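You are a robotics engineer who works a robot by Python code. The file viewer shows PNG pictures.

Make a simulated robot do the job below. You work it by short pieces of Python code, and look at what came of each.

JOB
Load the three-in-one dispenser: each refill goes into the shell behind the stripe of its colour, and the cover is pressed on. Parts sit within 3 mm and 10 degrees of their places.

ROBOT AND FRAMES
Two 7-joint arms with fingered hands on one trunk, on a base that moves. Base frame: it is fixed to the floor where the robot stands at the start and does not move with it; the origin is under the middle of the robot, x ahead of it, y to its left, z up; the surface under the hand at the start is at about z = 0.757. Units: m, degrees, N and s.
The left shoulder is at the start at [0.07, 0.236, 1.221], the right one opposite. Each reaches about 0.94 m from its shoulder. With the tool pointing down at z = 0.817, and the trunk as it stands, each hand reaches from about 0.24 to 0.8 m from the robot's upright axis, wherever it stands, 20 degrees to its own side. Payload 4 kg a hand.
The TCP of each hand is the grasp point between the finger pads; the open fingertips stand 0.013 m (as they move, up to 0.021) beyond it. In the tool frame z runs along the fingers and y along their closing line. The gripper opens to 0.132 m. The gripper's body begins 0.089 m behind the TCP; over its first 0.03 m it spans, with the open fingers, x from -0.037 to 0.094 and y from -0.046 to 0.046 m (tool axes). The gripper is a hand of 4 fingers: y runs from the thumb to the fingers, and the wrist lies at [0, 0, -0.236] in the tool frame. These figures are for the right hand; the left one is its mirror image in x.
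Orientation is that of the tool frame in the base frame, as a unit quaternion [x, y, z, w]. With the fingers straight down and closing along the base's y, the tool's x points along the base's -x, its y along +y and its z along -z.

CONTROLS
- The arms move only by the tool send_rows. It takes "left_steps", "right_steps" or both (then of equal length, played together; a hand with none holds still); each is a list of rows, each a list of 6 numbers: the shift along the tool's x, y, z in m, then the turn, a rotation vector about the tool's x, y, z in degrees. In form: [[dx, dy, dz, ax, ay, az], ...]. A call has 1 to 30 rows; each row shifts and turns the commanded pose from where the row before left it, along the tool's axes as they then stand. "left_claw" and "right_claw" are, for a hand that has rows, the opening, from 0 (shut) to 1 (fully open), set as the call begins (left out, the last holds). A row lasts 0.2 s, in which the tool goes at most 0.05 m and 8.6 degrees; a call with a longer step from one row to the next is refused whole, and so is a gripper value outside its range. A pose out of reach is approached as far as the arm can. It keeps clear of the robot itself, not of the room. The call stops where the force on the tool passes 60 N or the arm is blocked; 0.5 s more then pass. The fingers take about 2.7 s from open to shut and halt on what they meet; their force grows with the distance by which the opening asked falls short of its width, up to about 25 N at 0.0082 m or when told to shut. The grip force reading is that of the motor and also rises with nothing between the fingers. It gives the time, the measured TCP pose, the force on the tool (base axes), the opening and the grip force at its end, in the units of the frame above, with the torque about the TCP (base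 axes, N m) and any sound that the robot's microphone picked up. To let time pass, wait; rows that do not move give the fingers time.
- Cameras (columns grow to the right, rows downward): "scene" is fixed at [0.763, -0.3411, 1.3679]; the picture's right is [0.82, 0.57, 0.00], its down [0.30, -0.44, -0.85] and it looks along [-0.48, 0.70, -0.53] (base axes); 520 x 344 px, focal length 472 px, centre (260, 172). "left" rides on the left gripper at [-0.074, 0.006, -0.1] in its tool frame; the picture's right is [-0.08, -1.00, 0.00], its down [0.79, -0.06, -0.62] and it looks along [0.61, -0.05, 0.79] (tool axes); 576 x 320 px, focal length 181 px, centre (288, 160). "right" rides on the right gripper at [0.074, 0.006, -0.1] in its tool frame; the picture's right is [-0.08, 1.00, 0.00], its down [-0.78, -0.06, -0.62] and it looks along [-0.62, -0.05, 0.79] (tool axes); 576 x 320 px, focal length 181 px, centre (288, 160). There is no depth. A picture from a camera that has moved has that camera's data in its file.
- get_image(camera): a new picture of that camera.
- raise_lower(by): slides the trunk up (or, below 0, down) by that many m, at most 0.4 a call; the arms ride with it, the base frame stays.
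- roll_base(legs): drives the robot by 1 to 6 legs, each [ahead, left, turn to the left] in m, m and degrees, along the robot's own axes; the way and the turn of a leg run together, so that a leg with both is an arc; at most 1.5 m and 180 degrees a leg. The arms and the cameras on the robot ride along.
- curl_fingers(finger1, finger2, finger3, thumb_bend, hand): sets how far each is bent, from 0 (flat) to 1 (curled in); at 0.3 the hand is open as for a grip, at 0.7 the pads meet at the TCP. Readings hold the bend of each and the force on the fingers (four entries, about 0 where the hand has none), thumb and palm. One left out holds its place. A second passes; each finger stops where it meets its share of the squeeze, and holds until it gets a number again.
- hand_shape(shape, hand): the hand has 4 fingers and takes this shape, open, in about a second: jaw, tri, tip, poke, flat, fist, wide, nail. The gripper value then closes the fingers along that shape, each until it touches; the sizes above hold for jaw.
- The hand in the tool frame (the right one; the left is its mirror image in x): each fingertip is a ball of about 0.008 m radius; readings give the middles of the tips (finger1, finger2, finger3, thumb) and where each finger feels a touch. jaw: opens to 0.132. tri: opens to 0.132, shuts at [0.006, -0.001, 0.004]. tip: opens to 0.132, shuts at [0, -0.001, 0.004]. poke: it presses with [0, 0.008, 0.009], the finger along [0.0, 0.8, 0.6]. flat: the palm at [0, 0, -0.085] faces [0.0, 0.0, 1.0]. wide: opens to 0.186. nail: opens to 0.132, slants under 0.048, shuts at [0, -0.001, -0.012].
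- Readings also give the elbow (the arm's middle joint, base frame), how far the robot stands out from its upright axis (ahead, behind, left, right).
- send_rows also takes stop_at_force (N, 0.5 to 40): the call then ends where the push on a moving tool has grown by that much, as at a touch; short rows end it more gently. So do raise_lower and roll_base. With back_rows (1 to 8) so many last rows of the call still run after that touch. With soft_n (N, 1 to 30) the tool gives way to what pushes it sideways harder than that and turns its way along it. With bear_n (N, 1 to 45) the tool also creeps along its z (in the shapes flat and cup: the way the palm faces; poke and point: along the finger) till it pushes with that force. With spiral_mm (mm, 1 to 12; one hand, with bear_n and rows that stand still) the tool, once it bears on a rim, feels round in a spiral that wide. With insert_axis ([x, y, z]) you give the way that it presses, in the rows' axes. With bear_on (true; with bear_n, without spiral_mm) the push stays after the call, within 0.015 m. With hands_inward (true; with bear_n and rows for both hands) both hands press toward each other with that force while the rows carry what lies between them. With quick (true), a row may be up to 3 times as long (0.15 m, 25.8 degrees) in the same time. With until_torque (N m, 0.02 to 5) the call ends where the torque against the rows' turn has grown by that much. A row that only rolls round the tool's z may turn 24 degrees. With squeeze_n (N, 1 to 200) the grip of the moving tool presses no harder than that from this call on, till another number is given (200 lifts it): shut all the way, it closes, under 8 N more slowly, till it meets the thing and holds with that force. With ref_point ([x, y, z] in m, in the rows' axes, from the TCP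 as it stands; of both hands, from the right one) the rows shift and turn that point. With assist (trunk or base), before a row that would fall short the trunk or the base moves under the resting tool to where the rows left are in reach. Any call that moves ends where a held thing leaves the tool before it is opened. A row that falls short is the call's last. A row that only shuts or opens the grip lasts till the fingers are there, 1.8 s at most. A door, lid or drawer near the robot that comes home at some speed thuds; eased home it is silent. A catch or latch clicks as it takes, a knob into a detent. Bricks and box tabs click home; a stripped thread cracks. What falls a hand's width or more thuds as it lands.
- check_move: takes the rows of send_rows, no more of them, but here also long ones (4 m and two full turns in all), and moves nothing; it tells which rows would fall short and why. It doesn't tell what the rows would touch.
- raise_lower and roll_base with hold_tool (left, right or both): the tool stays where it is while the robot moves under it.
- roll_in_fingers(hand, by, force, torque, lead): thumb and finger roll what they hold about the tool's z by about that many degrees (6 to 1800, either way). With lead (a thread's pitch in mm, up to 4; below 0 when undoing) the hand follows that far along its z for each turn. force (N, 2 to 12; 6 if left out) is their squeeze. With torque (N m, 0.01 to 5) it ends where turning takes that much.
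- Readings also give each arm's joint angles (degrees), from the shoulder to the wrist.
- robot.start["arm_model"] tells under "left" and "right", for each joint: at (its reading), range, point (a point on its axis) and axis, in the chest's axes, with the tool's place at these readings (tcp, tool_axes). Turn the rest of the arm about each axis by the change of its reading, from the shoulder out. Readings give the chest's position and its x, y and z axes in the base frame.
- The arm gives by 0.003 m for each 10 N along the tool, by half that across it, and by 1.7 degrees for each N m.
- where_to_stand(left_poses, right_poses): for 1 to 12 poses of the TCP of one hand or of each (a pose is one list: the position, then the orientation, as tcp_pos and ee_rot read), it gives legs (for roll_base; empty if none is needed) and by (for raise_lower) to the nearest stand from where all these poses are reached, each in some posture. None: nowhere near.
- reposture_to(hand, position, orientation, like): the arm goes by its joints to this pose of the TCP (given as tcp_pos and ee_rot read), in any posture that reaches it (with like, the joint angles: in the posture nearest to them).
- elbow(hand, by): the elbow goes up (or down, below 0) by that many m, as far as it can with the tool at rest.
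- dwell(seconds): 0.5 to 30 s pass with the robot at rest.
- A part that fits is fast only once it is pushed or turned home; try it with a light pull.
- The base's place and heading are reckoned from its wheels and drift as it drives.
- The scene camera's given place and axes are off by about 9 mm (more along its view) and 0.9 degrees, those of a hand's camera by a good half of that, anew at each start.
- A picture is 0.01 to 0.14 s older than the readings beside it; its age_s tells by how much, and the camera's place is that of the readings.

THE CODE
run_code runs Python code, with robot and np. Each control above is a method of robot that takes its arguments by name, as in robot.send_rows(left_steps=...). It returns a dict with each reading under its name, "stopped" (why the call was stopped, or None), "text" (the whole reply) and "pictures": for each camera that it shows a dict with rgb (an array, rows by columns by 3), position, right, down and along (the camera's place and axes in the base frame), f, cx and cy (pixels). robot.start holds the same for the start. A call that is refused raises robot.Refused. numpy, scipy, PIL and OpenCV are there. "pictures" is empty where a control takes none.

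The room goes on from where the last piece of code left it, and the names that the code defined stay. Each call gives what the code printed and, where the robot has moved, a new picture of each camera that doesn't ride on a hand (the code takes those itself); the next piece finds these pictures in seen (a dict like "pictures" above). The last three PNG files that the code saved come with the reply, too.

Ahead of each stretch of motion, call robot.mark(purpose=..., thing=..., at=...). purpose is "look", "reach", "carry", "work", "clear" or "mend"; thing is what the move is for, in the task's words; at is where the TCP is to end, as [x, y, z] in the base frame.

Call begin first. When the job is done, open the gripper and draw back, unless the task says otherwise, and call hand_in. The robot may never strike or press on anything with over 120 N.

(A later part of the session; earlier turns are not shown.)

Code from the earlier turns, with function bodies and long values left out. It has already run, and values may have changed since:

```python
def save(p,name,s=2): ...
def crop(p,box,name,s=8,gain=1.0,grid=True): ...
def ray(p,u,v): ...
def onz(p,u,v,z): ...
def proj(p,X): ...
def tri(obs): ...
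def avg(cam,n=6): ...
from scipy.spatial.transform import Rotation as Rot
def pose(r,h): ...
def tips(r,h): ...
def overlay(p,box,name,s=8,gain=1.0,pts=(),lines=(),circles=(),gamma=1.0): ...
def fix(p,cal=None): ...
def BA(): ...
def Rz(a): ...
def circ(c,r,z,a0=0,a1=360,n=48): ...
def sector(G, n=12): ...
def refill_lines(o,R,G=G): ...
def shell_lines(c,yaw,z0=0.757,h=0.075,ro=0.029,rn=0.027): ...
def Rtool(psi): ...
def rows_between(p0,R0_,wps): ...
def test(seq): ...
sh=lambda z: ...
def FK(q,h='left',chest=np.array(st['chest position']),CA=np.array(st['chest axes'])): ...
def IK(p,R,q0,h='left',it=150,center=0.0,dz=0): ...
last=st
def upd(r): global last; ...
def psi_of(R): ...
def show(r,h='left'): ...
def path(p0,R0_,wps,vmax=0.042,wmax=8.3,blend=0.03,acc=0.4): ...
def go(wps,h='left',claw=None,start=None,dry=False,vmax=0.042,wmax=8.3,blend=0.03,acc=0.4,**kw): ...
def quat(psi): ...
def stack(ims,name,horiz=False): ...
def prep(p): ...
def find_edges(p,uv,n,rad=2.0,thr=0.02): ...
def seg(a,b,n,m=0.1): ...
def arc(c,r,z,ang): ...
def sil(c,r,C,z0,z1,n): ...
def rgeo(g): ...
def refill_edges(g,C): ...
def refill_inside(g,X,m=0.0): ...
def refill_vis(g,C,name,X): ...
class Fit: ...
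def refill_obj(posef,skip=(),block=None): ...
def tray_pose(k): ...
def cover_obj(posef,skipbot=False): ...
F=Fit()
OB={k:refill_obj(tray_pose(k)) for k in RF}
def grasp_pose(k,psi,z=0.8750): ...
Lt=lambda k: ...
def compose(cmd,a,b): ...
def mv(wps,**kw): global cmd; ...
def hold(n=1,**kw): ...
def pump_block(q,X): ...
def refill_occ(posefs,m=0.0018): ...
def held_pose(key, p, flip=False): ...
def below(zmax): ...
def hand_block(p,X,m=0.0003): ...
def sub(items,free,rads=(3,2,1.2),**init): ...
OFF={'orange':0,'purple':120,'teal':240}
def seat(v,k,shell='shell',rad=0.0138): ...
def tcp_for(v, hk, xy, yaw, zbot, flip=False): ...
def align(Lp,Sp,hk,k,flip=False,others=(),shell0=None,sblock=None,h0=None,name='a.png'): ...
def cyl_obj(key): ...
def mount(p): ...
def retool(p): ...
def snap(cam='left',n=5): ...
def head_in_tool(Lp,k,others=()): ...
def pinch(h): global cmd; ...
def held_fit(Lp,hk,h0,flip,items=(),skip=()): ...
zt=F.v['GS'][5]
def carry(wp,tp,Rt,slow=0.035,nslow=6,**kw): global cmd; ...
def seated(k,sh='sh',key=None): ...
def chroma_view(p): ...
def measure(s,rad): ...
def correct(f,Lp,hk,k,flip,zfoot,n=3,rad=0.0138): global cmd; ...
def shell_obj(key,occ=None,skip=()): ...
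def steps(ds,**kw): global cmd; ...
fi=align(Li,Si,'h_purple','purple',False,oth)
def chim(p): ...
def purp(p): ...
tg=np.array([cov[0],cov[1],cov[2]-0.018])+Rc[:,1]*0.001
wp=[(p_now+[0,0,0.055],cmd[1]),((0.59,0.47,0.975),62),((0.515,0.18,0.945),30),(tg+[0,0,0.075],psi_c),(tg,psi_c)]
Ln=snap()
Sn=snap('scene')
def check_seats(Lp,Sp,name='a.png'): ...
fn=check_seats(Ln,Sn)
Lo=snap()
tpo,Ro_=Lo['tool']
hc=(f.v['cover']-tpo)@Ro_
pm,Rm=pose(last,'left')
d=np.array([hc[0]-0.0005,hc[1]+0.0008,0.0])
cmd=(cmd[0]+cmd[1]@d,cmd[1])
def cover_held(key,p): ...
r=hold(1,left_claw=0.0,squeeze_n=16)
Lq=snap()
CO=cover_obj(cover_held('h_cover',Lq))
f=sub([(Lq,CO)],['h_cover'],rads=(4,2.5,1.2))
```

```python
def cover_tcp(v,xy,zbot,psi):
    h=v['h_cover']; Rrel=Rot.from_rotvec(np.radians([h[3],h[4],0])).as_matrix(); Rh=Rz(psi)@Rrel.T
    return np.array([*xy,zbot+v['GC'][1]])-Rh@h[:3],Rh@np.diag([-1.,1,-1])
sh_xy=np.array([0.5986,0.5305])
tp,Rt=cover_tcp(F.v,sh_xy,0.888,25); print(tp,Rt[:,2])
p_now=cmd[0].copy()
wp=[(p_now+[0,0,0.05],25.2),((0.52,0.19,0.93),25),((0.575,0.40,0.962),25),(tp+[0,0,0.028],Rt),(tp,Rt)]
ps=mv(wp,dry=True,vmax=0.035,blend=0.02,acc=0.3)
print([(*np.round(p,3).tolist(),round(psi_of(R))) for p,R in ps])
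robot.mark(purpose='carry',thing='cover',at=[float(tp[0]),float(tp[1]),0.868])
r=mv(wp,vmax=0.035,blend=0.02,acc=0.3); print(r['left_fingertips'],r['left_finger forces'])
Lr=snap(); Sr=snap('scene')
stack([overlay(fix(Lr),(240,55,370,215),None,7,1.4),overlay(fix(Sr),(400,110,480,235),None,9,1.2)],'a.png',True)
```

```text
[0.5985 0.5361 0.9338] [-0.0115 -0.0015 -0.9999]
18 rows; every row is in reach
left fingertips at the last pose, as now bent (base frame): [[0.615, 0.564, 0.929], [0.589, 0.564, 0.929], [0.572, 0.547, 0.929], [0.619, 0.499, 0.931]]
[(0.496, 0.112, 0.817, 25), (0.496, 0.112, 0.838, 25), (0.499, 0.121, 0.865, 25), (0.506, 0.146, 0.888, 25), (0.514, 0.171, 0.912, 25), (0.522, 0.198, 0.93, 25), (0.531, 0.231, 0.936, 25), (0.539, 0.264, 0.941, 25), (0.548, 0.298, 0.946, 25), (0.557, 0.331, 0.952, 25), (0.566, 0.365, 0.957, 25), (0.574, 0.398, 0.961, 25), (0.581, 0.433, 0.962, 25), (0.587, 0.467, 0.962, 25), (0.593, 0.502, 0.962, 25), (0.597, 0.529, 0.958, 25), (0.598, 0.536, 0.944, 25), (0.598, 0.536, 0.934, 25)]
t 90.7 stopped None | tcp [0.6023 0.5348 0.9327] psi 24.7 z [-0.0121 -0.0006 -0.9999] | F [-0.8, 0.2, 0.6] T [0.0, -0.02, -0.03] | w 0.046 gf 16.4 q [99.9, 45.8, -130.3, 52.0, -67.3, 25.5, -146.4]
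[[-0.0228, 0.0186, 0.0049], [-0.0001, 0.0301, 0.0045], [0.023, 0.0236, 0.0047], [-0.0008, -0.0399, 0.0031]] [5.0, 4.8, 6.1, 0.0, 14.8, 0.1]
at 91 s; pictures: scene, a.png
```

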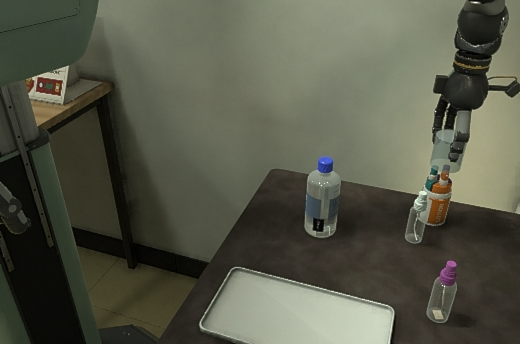

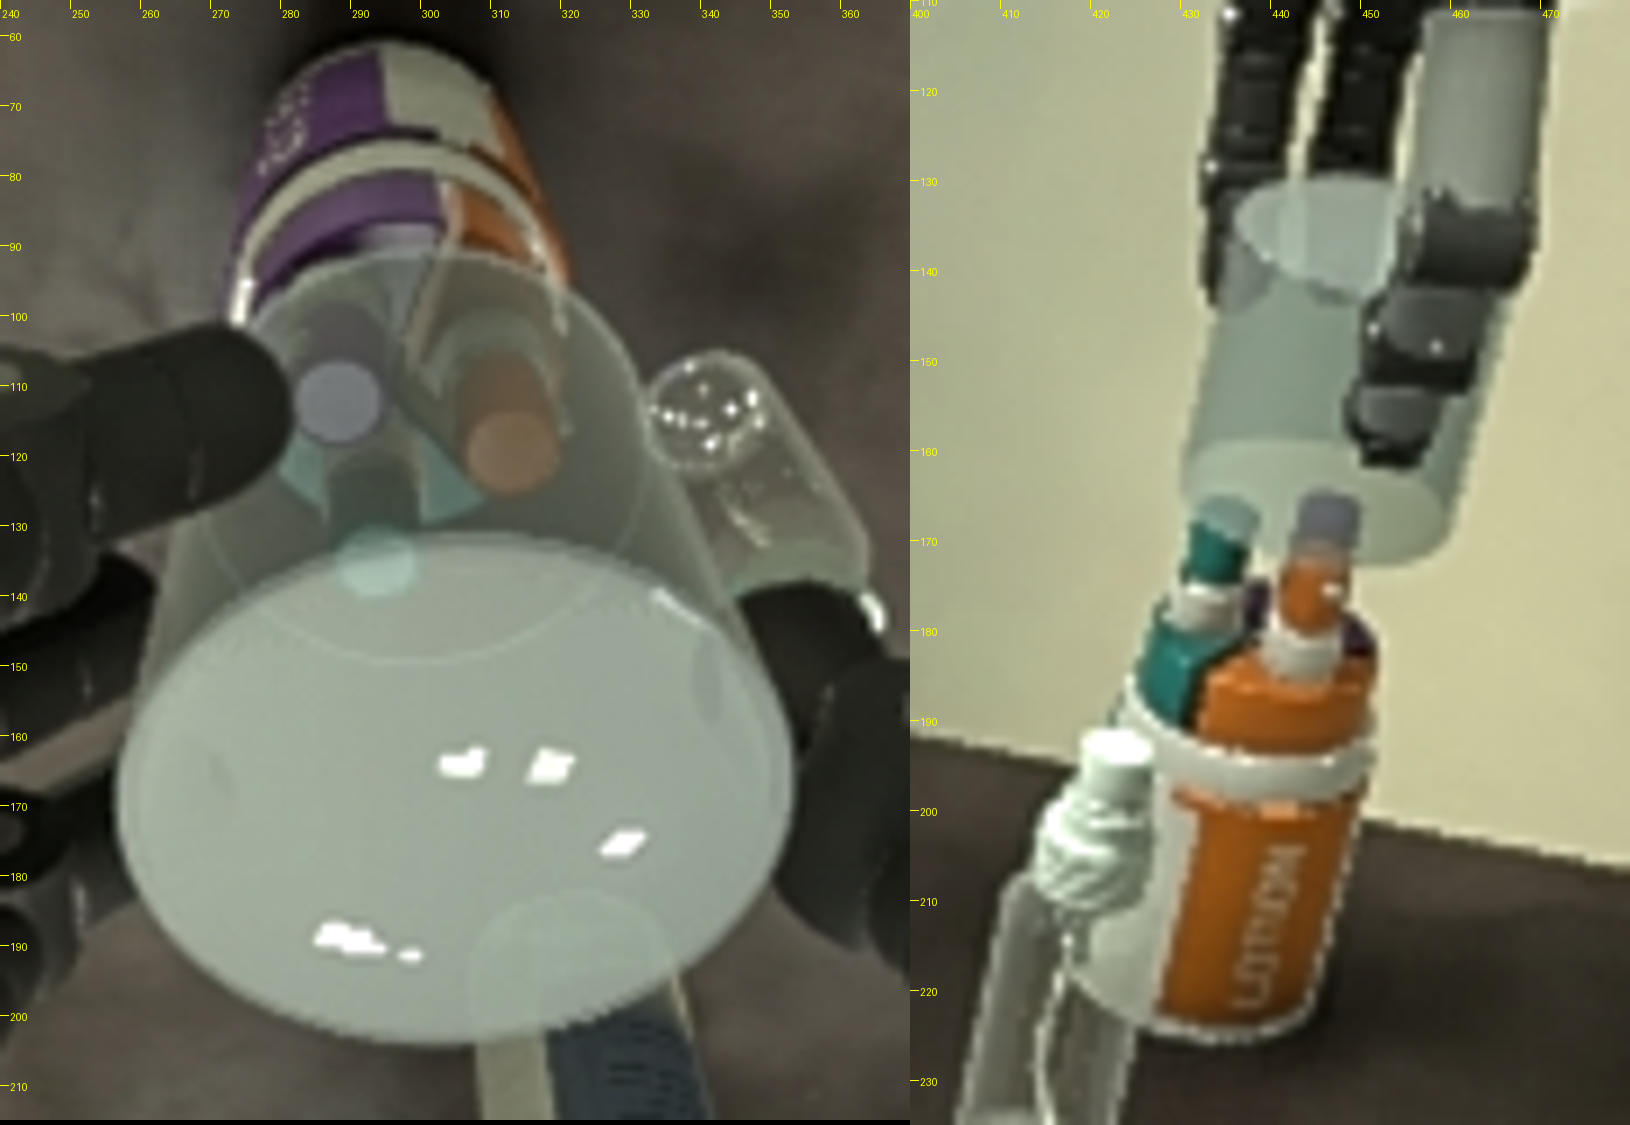

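```python
def align_cover(Lp,Sp,h0,sh0,name='a.png',rads=(2.5,1.6,1.2),sig=[.001,.001,.0006,.8,.8]):
    f=Fit(); f.v={a:x.copy() for a,x in F.v.items()}; f.prior=dict(F.prior)
    for k in OFF: f.v['d_'+k]=fn.v['d_'+k].copy()
    f.par('sh',sh0,[.002,.002,1.0]); f.par('dz',[0],[.001]); f.par('h_cover',h0,sig); f.par('img_'+Sp['id'],np.zeros(6),[.001,.001,.0006,1e-5,1e-5,1e-5])
    ps={k:seated(k,key='d_'+k) for k in OFF}; cp=cover_held('h_cover',Lp); r_,hh=F.v['GC']
    def near_cover(q,X,px=2.0):
        o,R=cp(f.v); an=np.linspace(0,2*np.pi,200); U=proj(q,o+arc((0,0),r_,-hh,an)[0]@R.T); return np.linalg.norm(proj(q,X)[:,None]-U[None],axis=2).min(1)<px
    ro=refill_occ(list(ps.values()),0.001)
    SHo=shell_obj('sh',lambda v,q,X:ro(v,q,X)|near_cover(q,X),skip=('rimin',))
    c0=cover_obj(cp)
    def CO(v,q,full):
        if not full: return c0(v,q,False)
        X,Tn,vis,sg=c0(v,q,True)
        if q['cam']=='scene':
            tp_,R_=Lp['tool']; th=tp_+R_@Lp['tips'][3]; U=proj(q,np.array([th,th+[0.004,-0.012,0.03],th+[0.008,-0.02,0.06]])); uv=proj(q,X)
            for s_ in np.linspace(0,1,10):
                for A,B in ((U[0],U[1]),(U[1],U[2])): vis&=np.linalg.norm(uv-(A+(B-A)*s_),axis=1)>9
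            vis&=~(X[:,2]>tp_[2]-0.012)|(np.arange(len(X))<40)
        return X,Tn,vis,sg
    f.items=[(Lp,SHo),(Lp,CO),(Sp,SHo),(Sp,CO)]
    for k in OFF:
        def ho(v,q,full,k=k):
            o,R=ps[k](v); X,Tn=arc(o,0.0065,o[2],np.linspace(0,2*np.pi,14,endpoint=False))
            return (X,Tn,~near_cover(q,X),np.full(len(X),.4)) if full else X
        f.items.append((Lp,ho))
    f.solve(free=['sh','h_cover','img_'+Sp['id']],rads=rads)
    o,R=cp(f.v); bot=o+R@np.array([0,0,-hh]); print('cover rim z %.4f (over shell rim %.1f mm, over shoulder %.1f); xy err mm'%(bot[2],(bot[2]-zt)*1e3,(bot[2]-F.v['GS'][4])*1e3),(bot[:2]-f.v['sh'][:2])*1e3,'tilt deg',np.degrees(R[:2,2]),'slack',f.v['img_'+Sp['id']][:3])
    stack([f.draw(Lp,sc=7,gain=1.4),f.draw(Sp,sc=10)],name,True); return f
fr=align_cover(Lr,Sr,F.v['h_cover'],[0.5986,0.5305,-48.3])
```

```text
sh [  0.6001   0.5313 -48.6219] +- [0.0001 0.0001 0.2719]
h_cover [-0.0027 -0.0046  0.0193 -0.2808 -0.6623] +- [0.0001 0.0001 0.0001 0.1414 0.0943]
cover rim z 0.8858 (over shell rim 52.3 mm, over shoulder 64.1); xy err mm [3.4393 0.8694] tilt deg [-0.1912  0.0261] slack [ 0.0017  0.0006 -0.0003]
at 91 s; pictures: a.png
```

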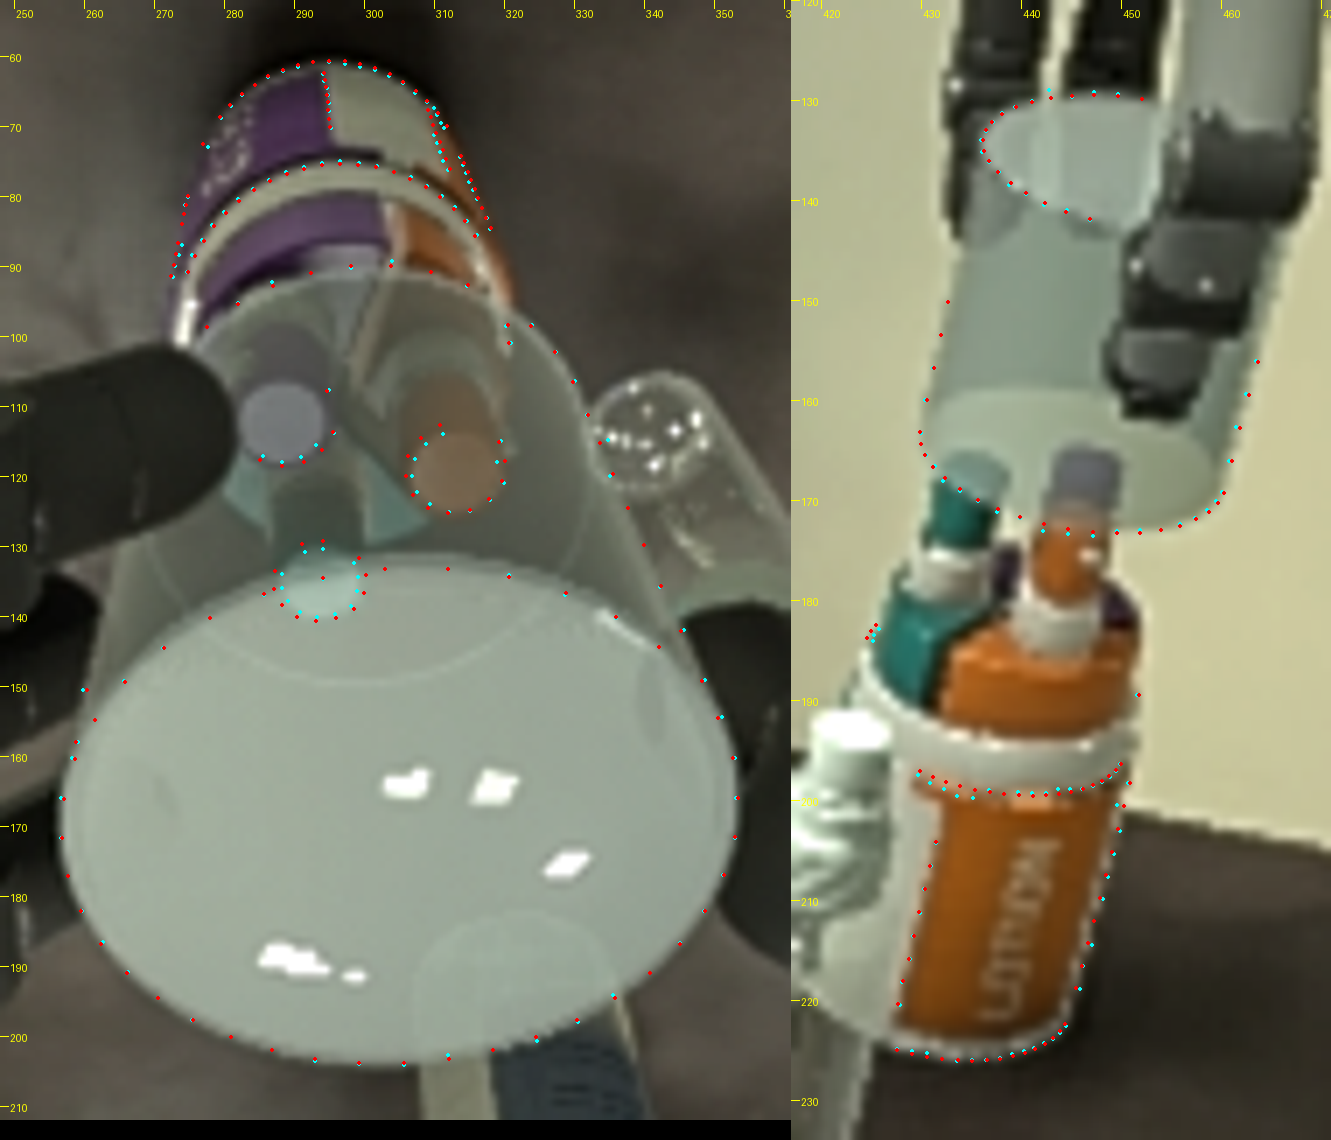

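```python
e=np.array([-0.00344,-0.00087,0])
r=steps([e*0.7+[0,0,-.001],e*0.3+[0,0,-.003]]+[[0,0,-.005]]*8+[[0,0,-.003],[0,0,-.0013]],stop_at_force=3.0)
Ls=snap(); Ss=snap('scene')
fs=align_cover(Ls,Ss,fr.v['h_cover'],fr.v['sh'],sig=[.0004,.0004,.0003,.3,.3])
stack([overlay(Ls,(255,62,345,150),None,10,1.5),overlay(Ss,(412,170,462,230),None,14,1.2)],'b.png',True)
```

```text
t 93.6 stopped None | tcp [0.5976 0.5365 0.8839] psi 24.8 z [-0.0078 -0.0017 -1.    ] | F [-0.7, 0.1, -0.4] T [0.0, 0.01, -0.01] | w 0.046 gf 16.2 q [94.0, 45.1, -129.5, 50.0, -62.4, 25.0, -145.2]
sh [  0.5998   0.5305 -48.6163] +- [0.0001 0.0001 0.2627]
h_cover [-0.003  -0.0047  0.019  -0.7085 -0.096 ] +- [0.0001 0.0001 0.0001 0.1395 0.1065]
cover rim z 0.8384 (over shell rim 4.9 mm, over shoulder 16.8); xy err mm [-0.7801  0.863 ] tilt deg [0.1769 0.7843] slack [ 0.001   0.0007 -0.0004]
at 94 s; pictures: scene, a.png, b.png
```

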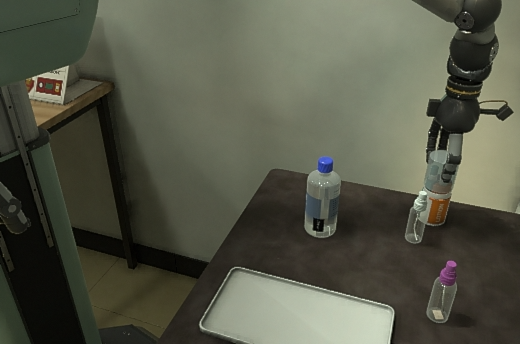

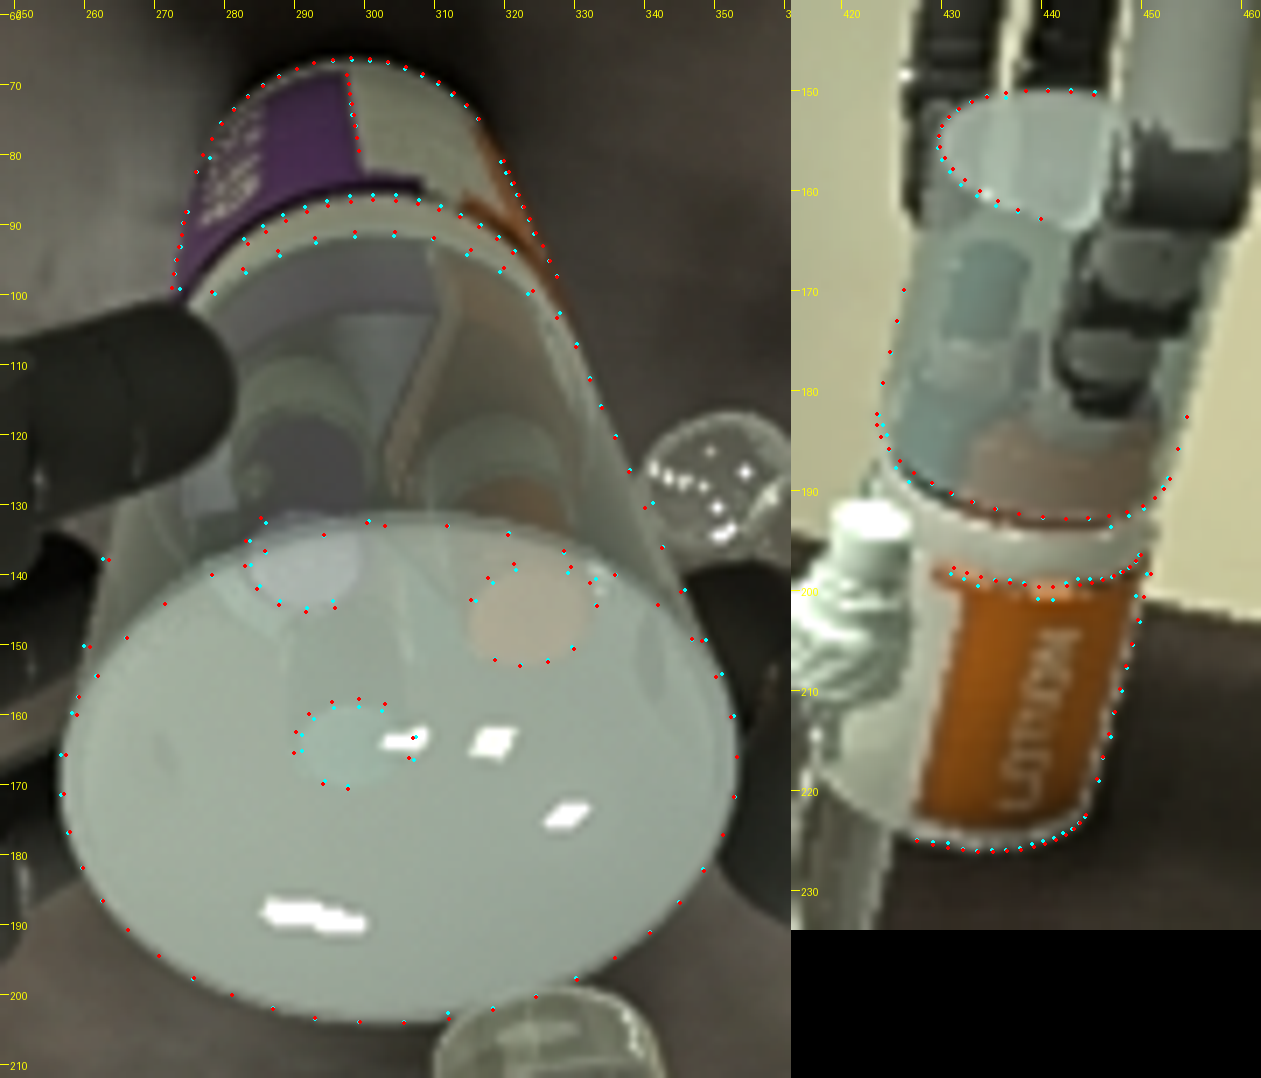

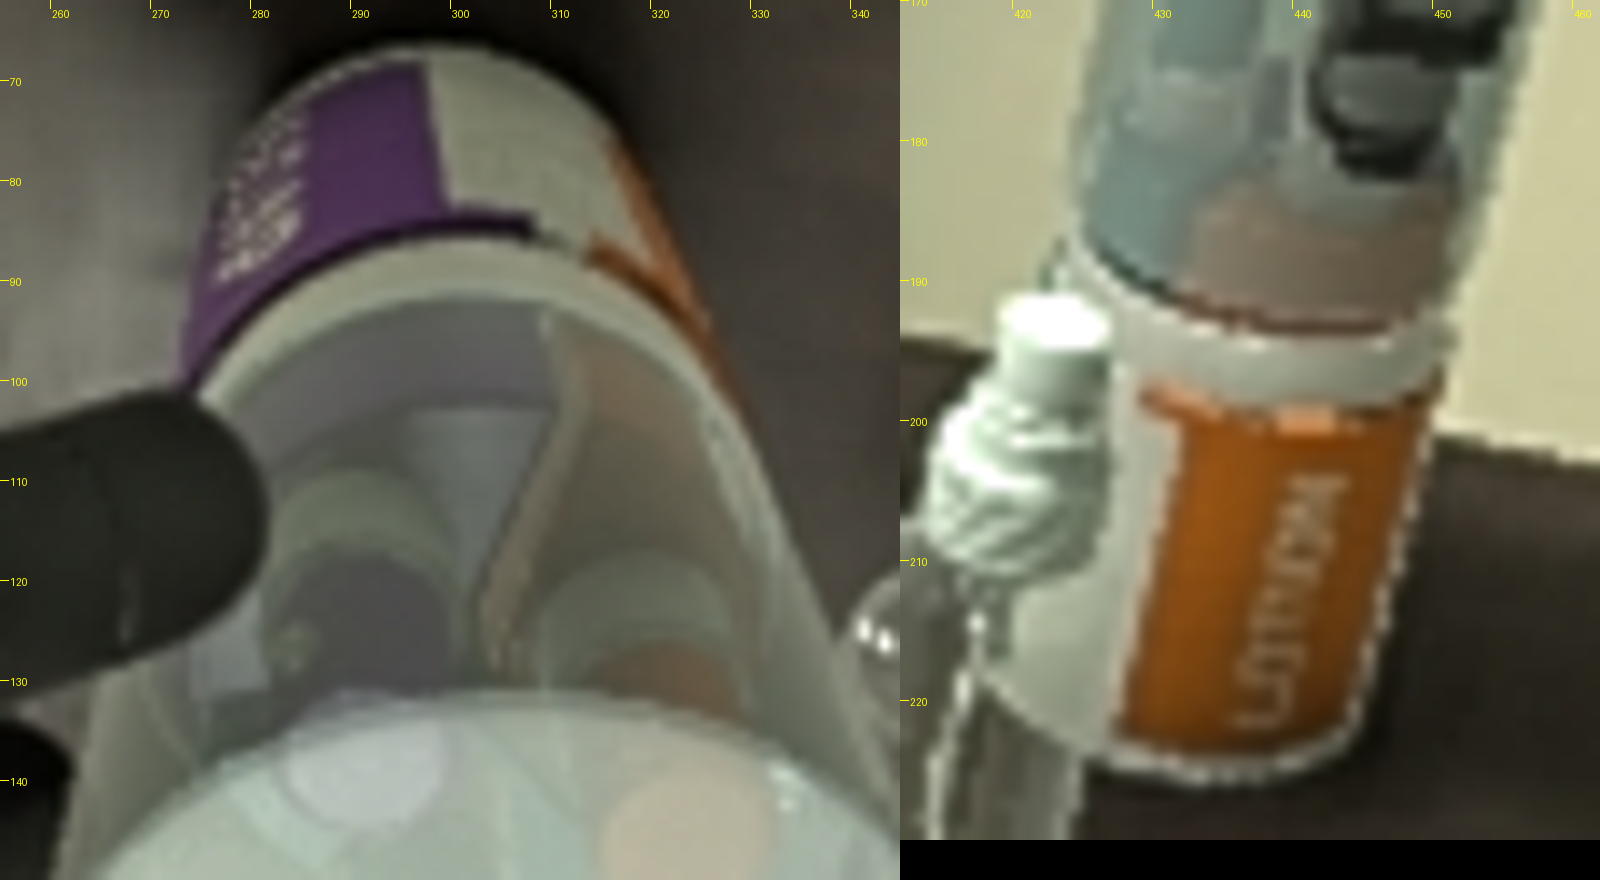

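```python
hcv=(fr.v['h_cover']+F.v['h_cover']*np.array([1,1,1,1,1]))/2; hcv[:3]=fr.v['h_cover'][:3]; print(hcv)
fs=align_cover(Ls,Ss,hcv,fr.v['sh'],sig=[.00003,.00003,.00003,.02,.02])
```

```text
[-0.0027 -0.0046  0.0193 -0.2399 -0.6491]
sh [  0.5998   0.5305 -48.6034] +- [0.0001 0.0001 0.2635]
h_cover [-0.0026 -0.0046  0.0193 -0.2429 -0.6501] +- [0.     0.     0.     0.0198 0.0197]
cover rim z 0.8388 (over shell rim 5.3 mm, over shoulder 17.1); xy err mm [-0.1643  1.8045] tilt deg [-0.1312  0.1295] slack [ 0.0014  0.0004 -0.0004]
at 94 s; pictures: a.png
```

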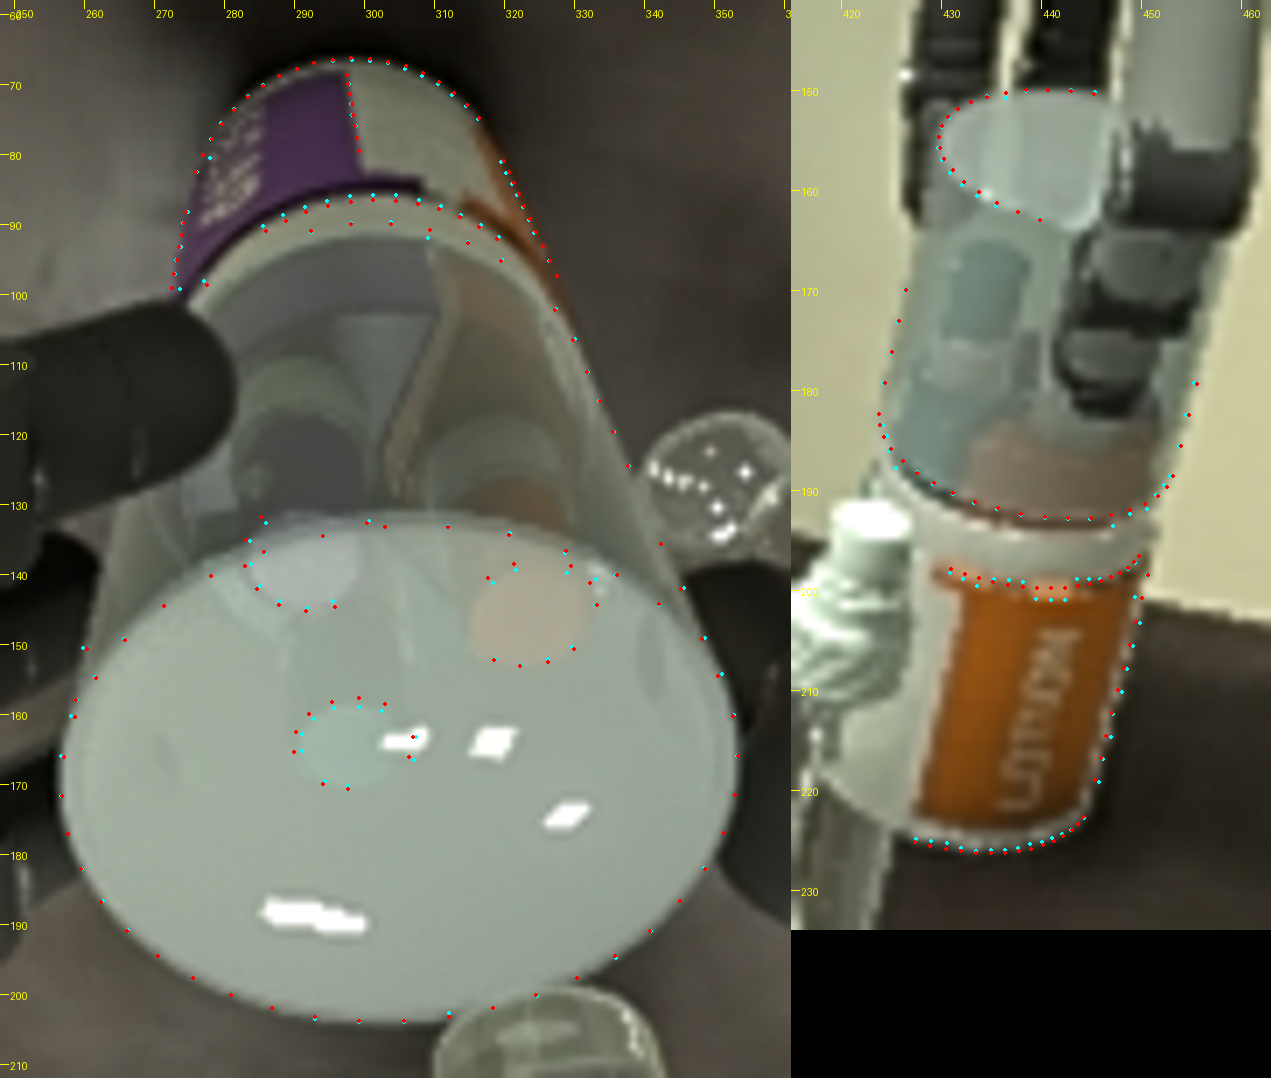

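```python
robot.mark(purpose='work',thing='cover',at=[0.5978,0.5348,0.867])
e=np.array([0.0002,-0.0017,0])
r=steps([e+[0,0,-.001]]+[[0,0,-.0013]]*14,stop_at_force=4.0); print(r['text'][:160]); print([k for k in r if 'sound' in k or 'heard' in k], r['left_finger forces'])
Lt_=snap(); St=snap('scene')
ft=align_cover(Lt_,St,hcv,fs.v['sh'],sig=[.0001,.0001,.0003,.05,.05])
stack([overlay(Lt_,(255,62,345,150),None,10,1.5),overlay(St,(412,170,462,230),None,14,1.2)],'b.png',True)
```

```text
t 95.7 stopped stopped in row 8 (left hand): the force on the tool changed by as much as was asked; the commanded pose now lies on the row's line, as far along as the tool got | tcp [0.5981 0.5336 0.8793] psi 24.8 z [-0.0082  0.0002 -1.    ] | F [0.6, -0.1, 1.7] T [0.01, -0.04, 0.04] | w 0.046 gf 16.4 q [93.3, 44.8, -129.3, 49.8, -61.9, 24.8, -144.8]
time_s: 95.7
left_tcp_pos: [0.5981, 0.5336, 0.8793]
left_ee_rot: [-0.215, 0.977, 0.001, -0.004]
left_force: [0.6, -0.1, 1.7]
left_wrist_torque: [0.01, -0.04, 0.
[] [5.3, 5.3, 6.7, 0.0, 15.7, 0.0]
sh [  0.5967   0.5308 -48.6084] +- [0.0001 0.0001 0.251 ]
h_cover [-0.0027 -0.0047  0.0196 -0.2529 -0.6886] +- [0.0001 0.     0.0001 0.0472 0.0459]
cover rim z 0.8344 (over shell rim 0.9 mm, over shoulder 12.7); xy err mm [ 0.9427 -1.4614] tilt deg [-0.2582 -0.0264] slack [-0.0014  0.     -0.0002]
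at 96 s; pictures: scene, a.png, b.png
```

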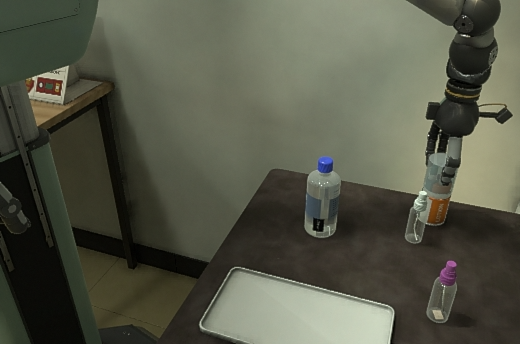

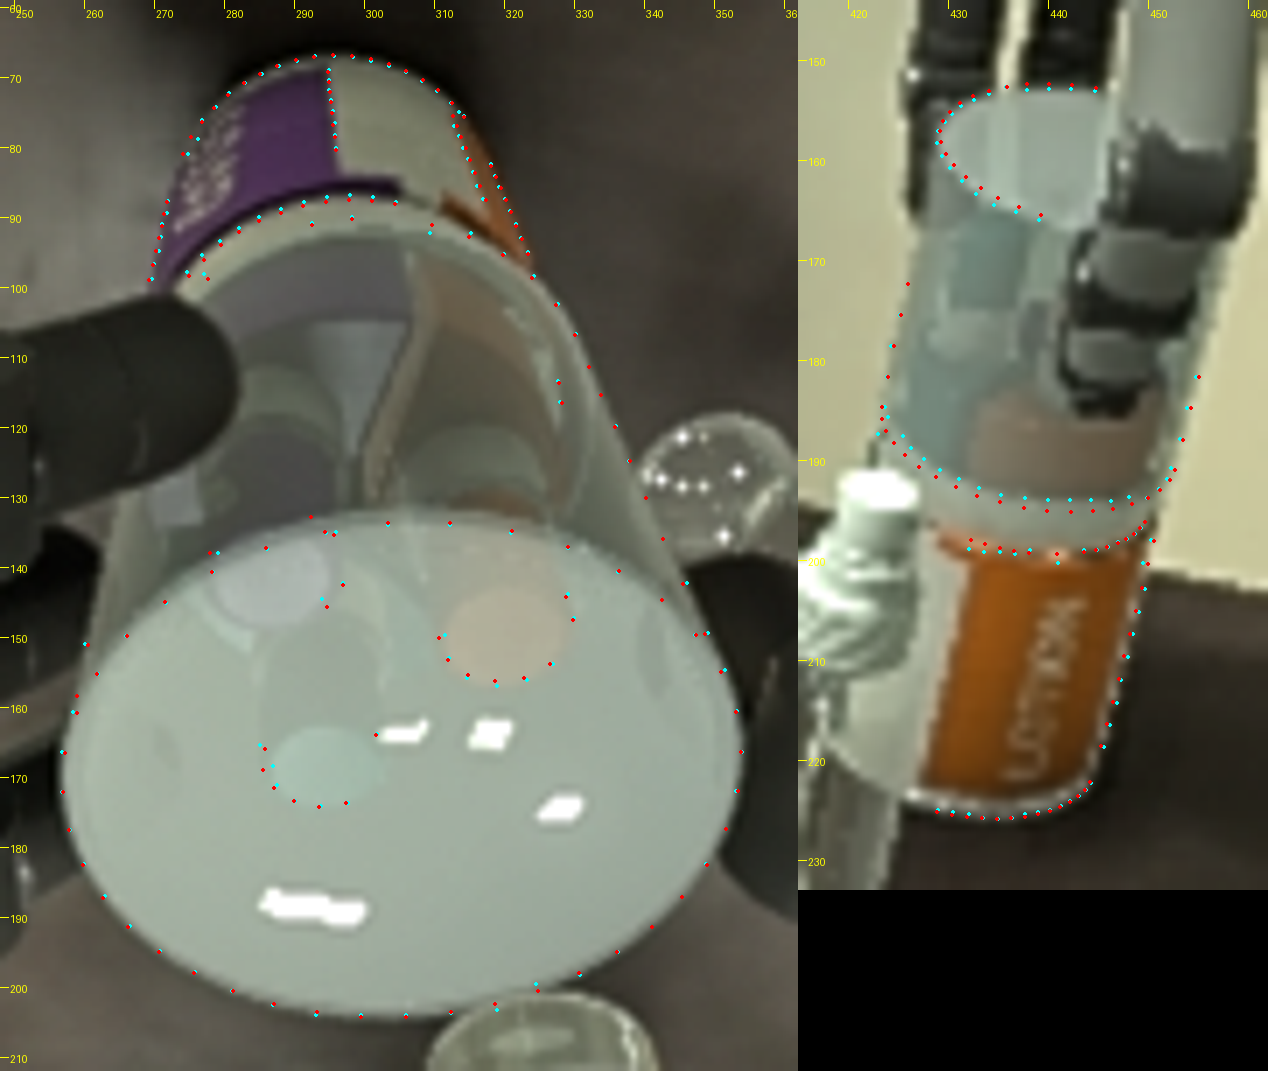

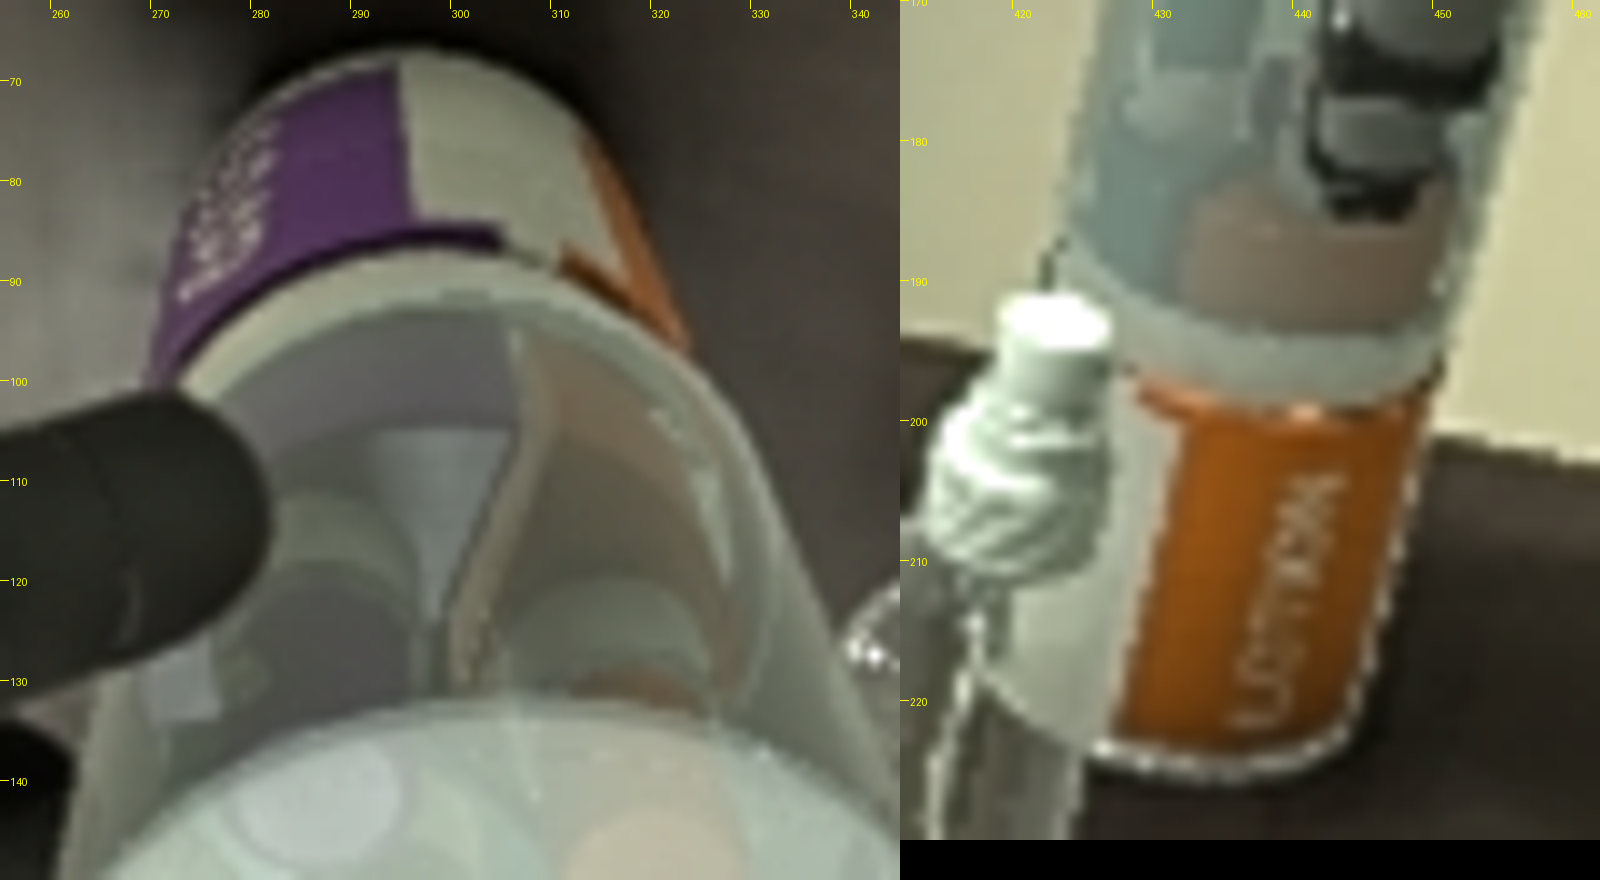

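```python
e=np.array([-0.0008,0.0013,0])
r=steps([e*0.5,e*0.5,[0,0,0],[0,0,0]]); print(r.get('left_mean force'))
Lu=snap(); Su=snap('scene')
fu=align_cover(Lu,Su,ft.v['h_cover'],ft.v['sh'],sig=[.0001,.0001,.0003,.05,.05],rads=(3,2,1.2))
stack([overlay(Lu,(255,62,345,150),None,10,1.5),overlay(Su,(412,170,462,230),None,14,1.2)],'b.png',True)
```

```text
t 96.6 stopped None | tcp [0.5976 0.5353 0.8821] psi 24.8 z [-0.0078 -0.0017 -1.    ] | F [0.2, -1.3, -0.6] T [-0.01, -0.01, 0.0] | w 0.0456 gf 15.9 q [93.3, 45.0, -129.4, 49.7, -61.9, 25.0, -145.0]
[-0.01, -0.05, -0.41]
sh [  0.5989   0.5311 -48.2388] +- [0.0001 0.0001 0.2599]
h_cover [-0.0028 -0.0044  0.0194 -0.2693 -0.7026] +- [0.0001 0.0001 0.0001 0.0478 0.0468]
cover rim z 0.8346 (over shell rim 1.1 mm, over shoulder 12.9); xy err mm [0.3221 1.1526] tilt deg [-0.2566  0.1097] slack [ 0.0011  0.0007 -0.0005]
at 97 s; pictures: scene, a.png, b.png
```

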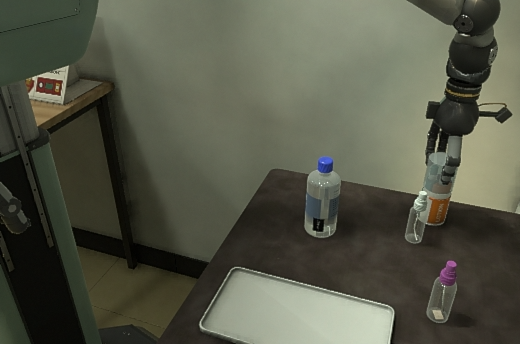

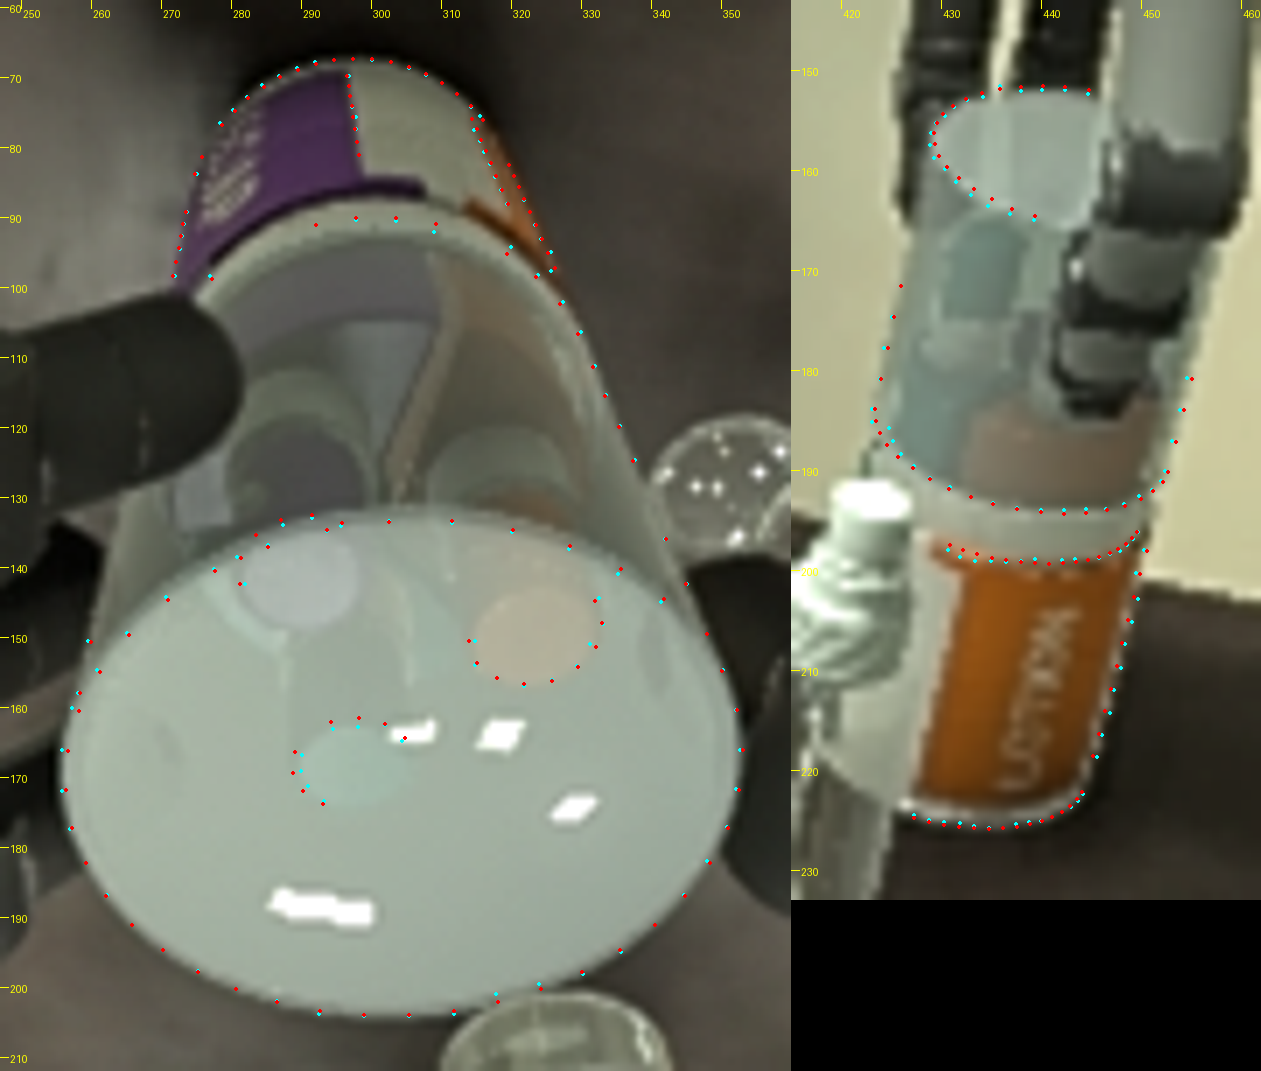

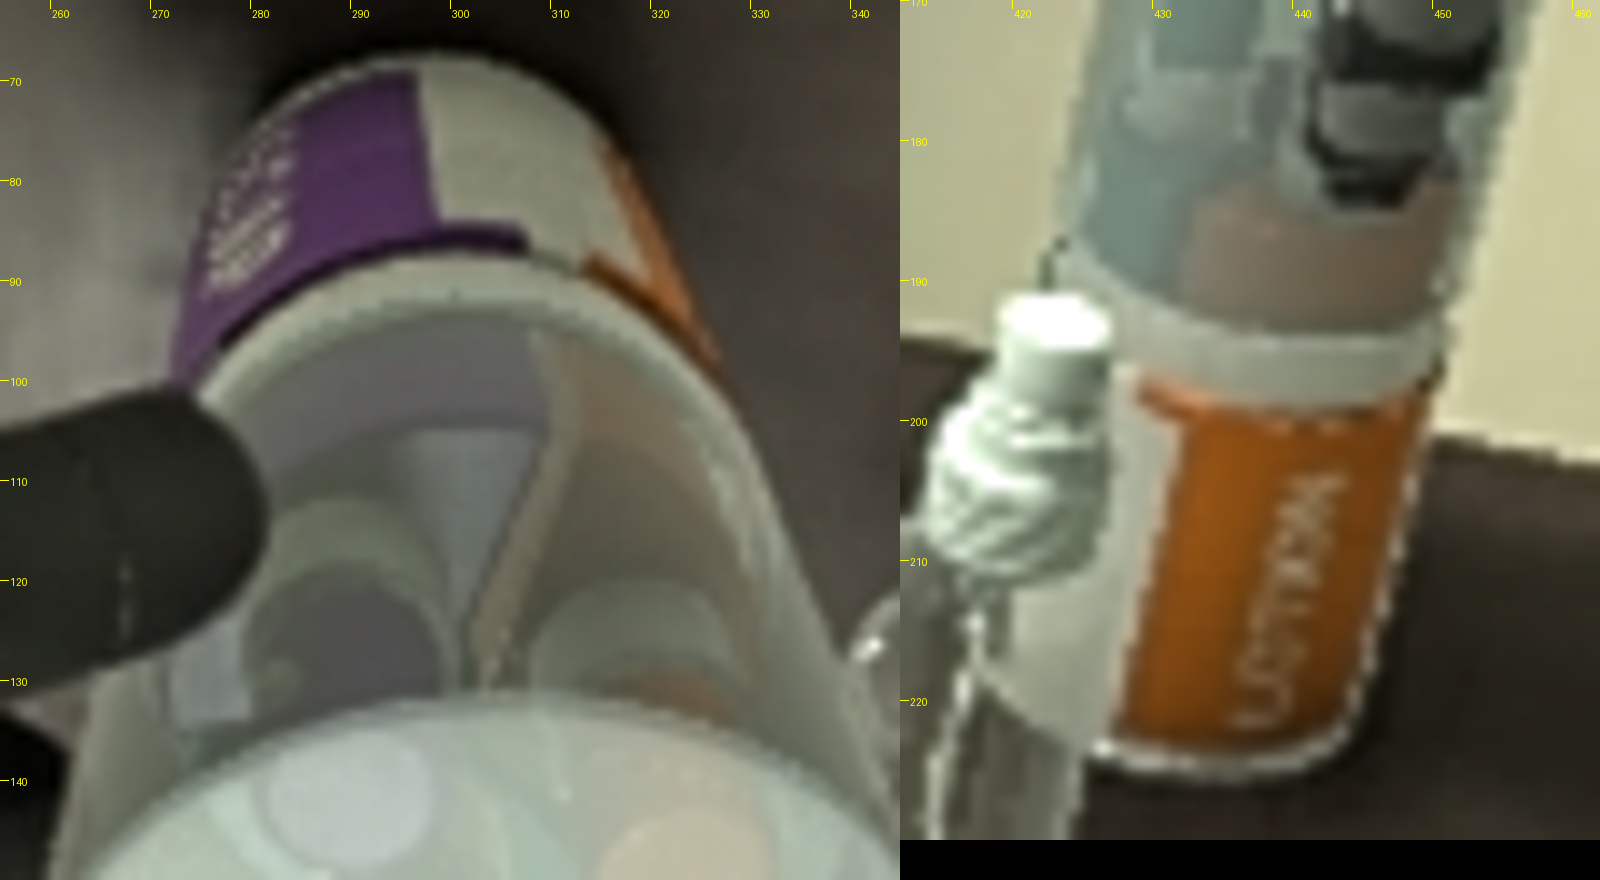

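```python
e=np.array([-0.0003,-0.0011,0])
r=steps([e,[0,0,0],[0,0,0]]); print(r.get('left_mean force'))
Lv=snap(); Sv=snap('scene')
fv=align_cover(Lv,Sv,fu.v['h_cover'],fu.v['sh'],sig=[.0001,.0001,.0003,.05,.05],rads=(3,2,1.2))
stack([overlay(Lv,(255,62,345,150),None,10,1.5),overlay(Sv,(412,170,462,230),None,14,1.2)],'b.png',True)
```

```text
t 97.3 stopped None | tcp [0.5991 0.5339 0.88  ] psi 24.8 z [-0.0082  0.0002 -1.    ] | F [-0.2, 0.3, 0.2] T [-0.01, -0.01, 0.03] | w 0.0456 gf 16.0 q [93.3, 44.9, -129.3, 49.8, -61.9, 24.9, -144.9]
[0.12, -0.01, -0.21]
sh [  0.5987   0.5316 -48.3822] +- [0.0001 0.0001 0.2511]
h_cover [-0.0028 -0.0042  0.0195 -0.3015 -0.7238] +- [0.0001 0.0001 0.0001 0.048  0.0467]
cover rim z 0.8337 (over shell rim 0.2 mm, over shoulder 12.0); xy err mm [ 0.3969 -0.3259] tilt deg [-0.3212  0.0657] slack [ 0.0007  0.0005 -0.0004]
at 97 s; pictures: scene, a.png, b.png
```

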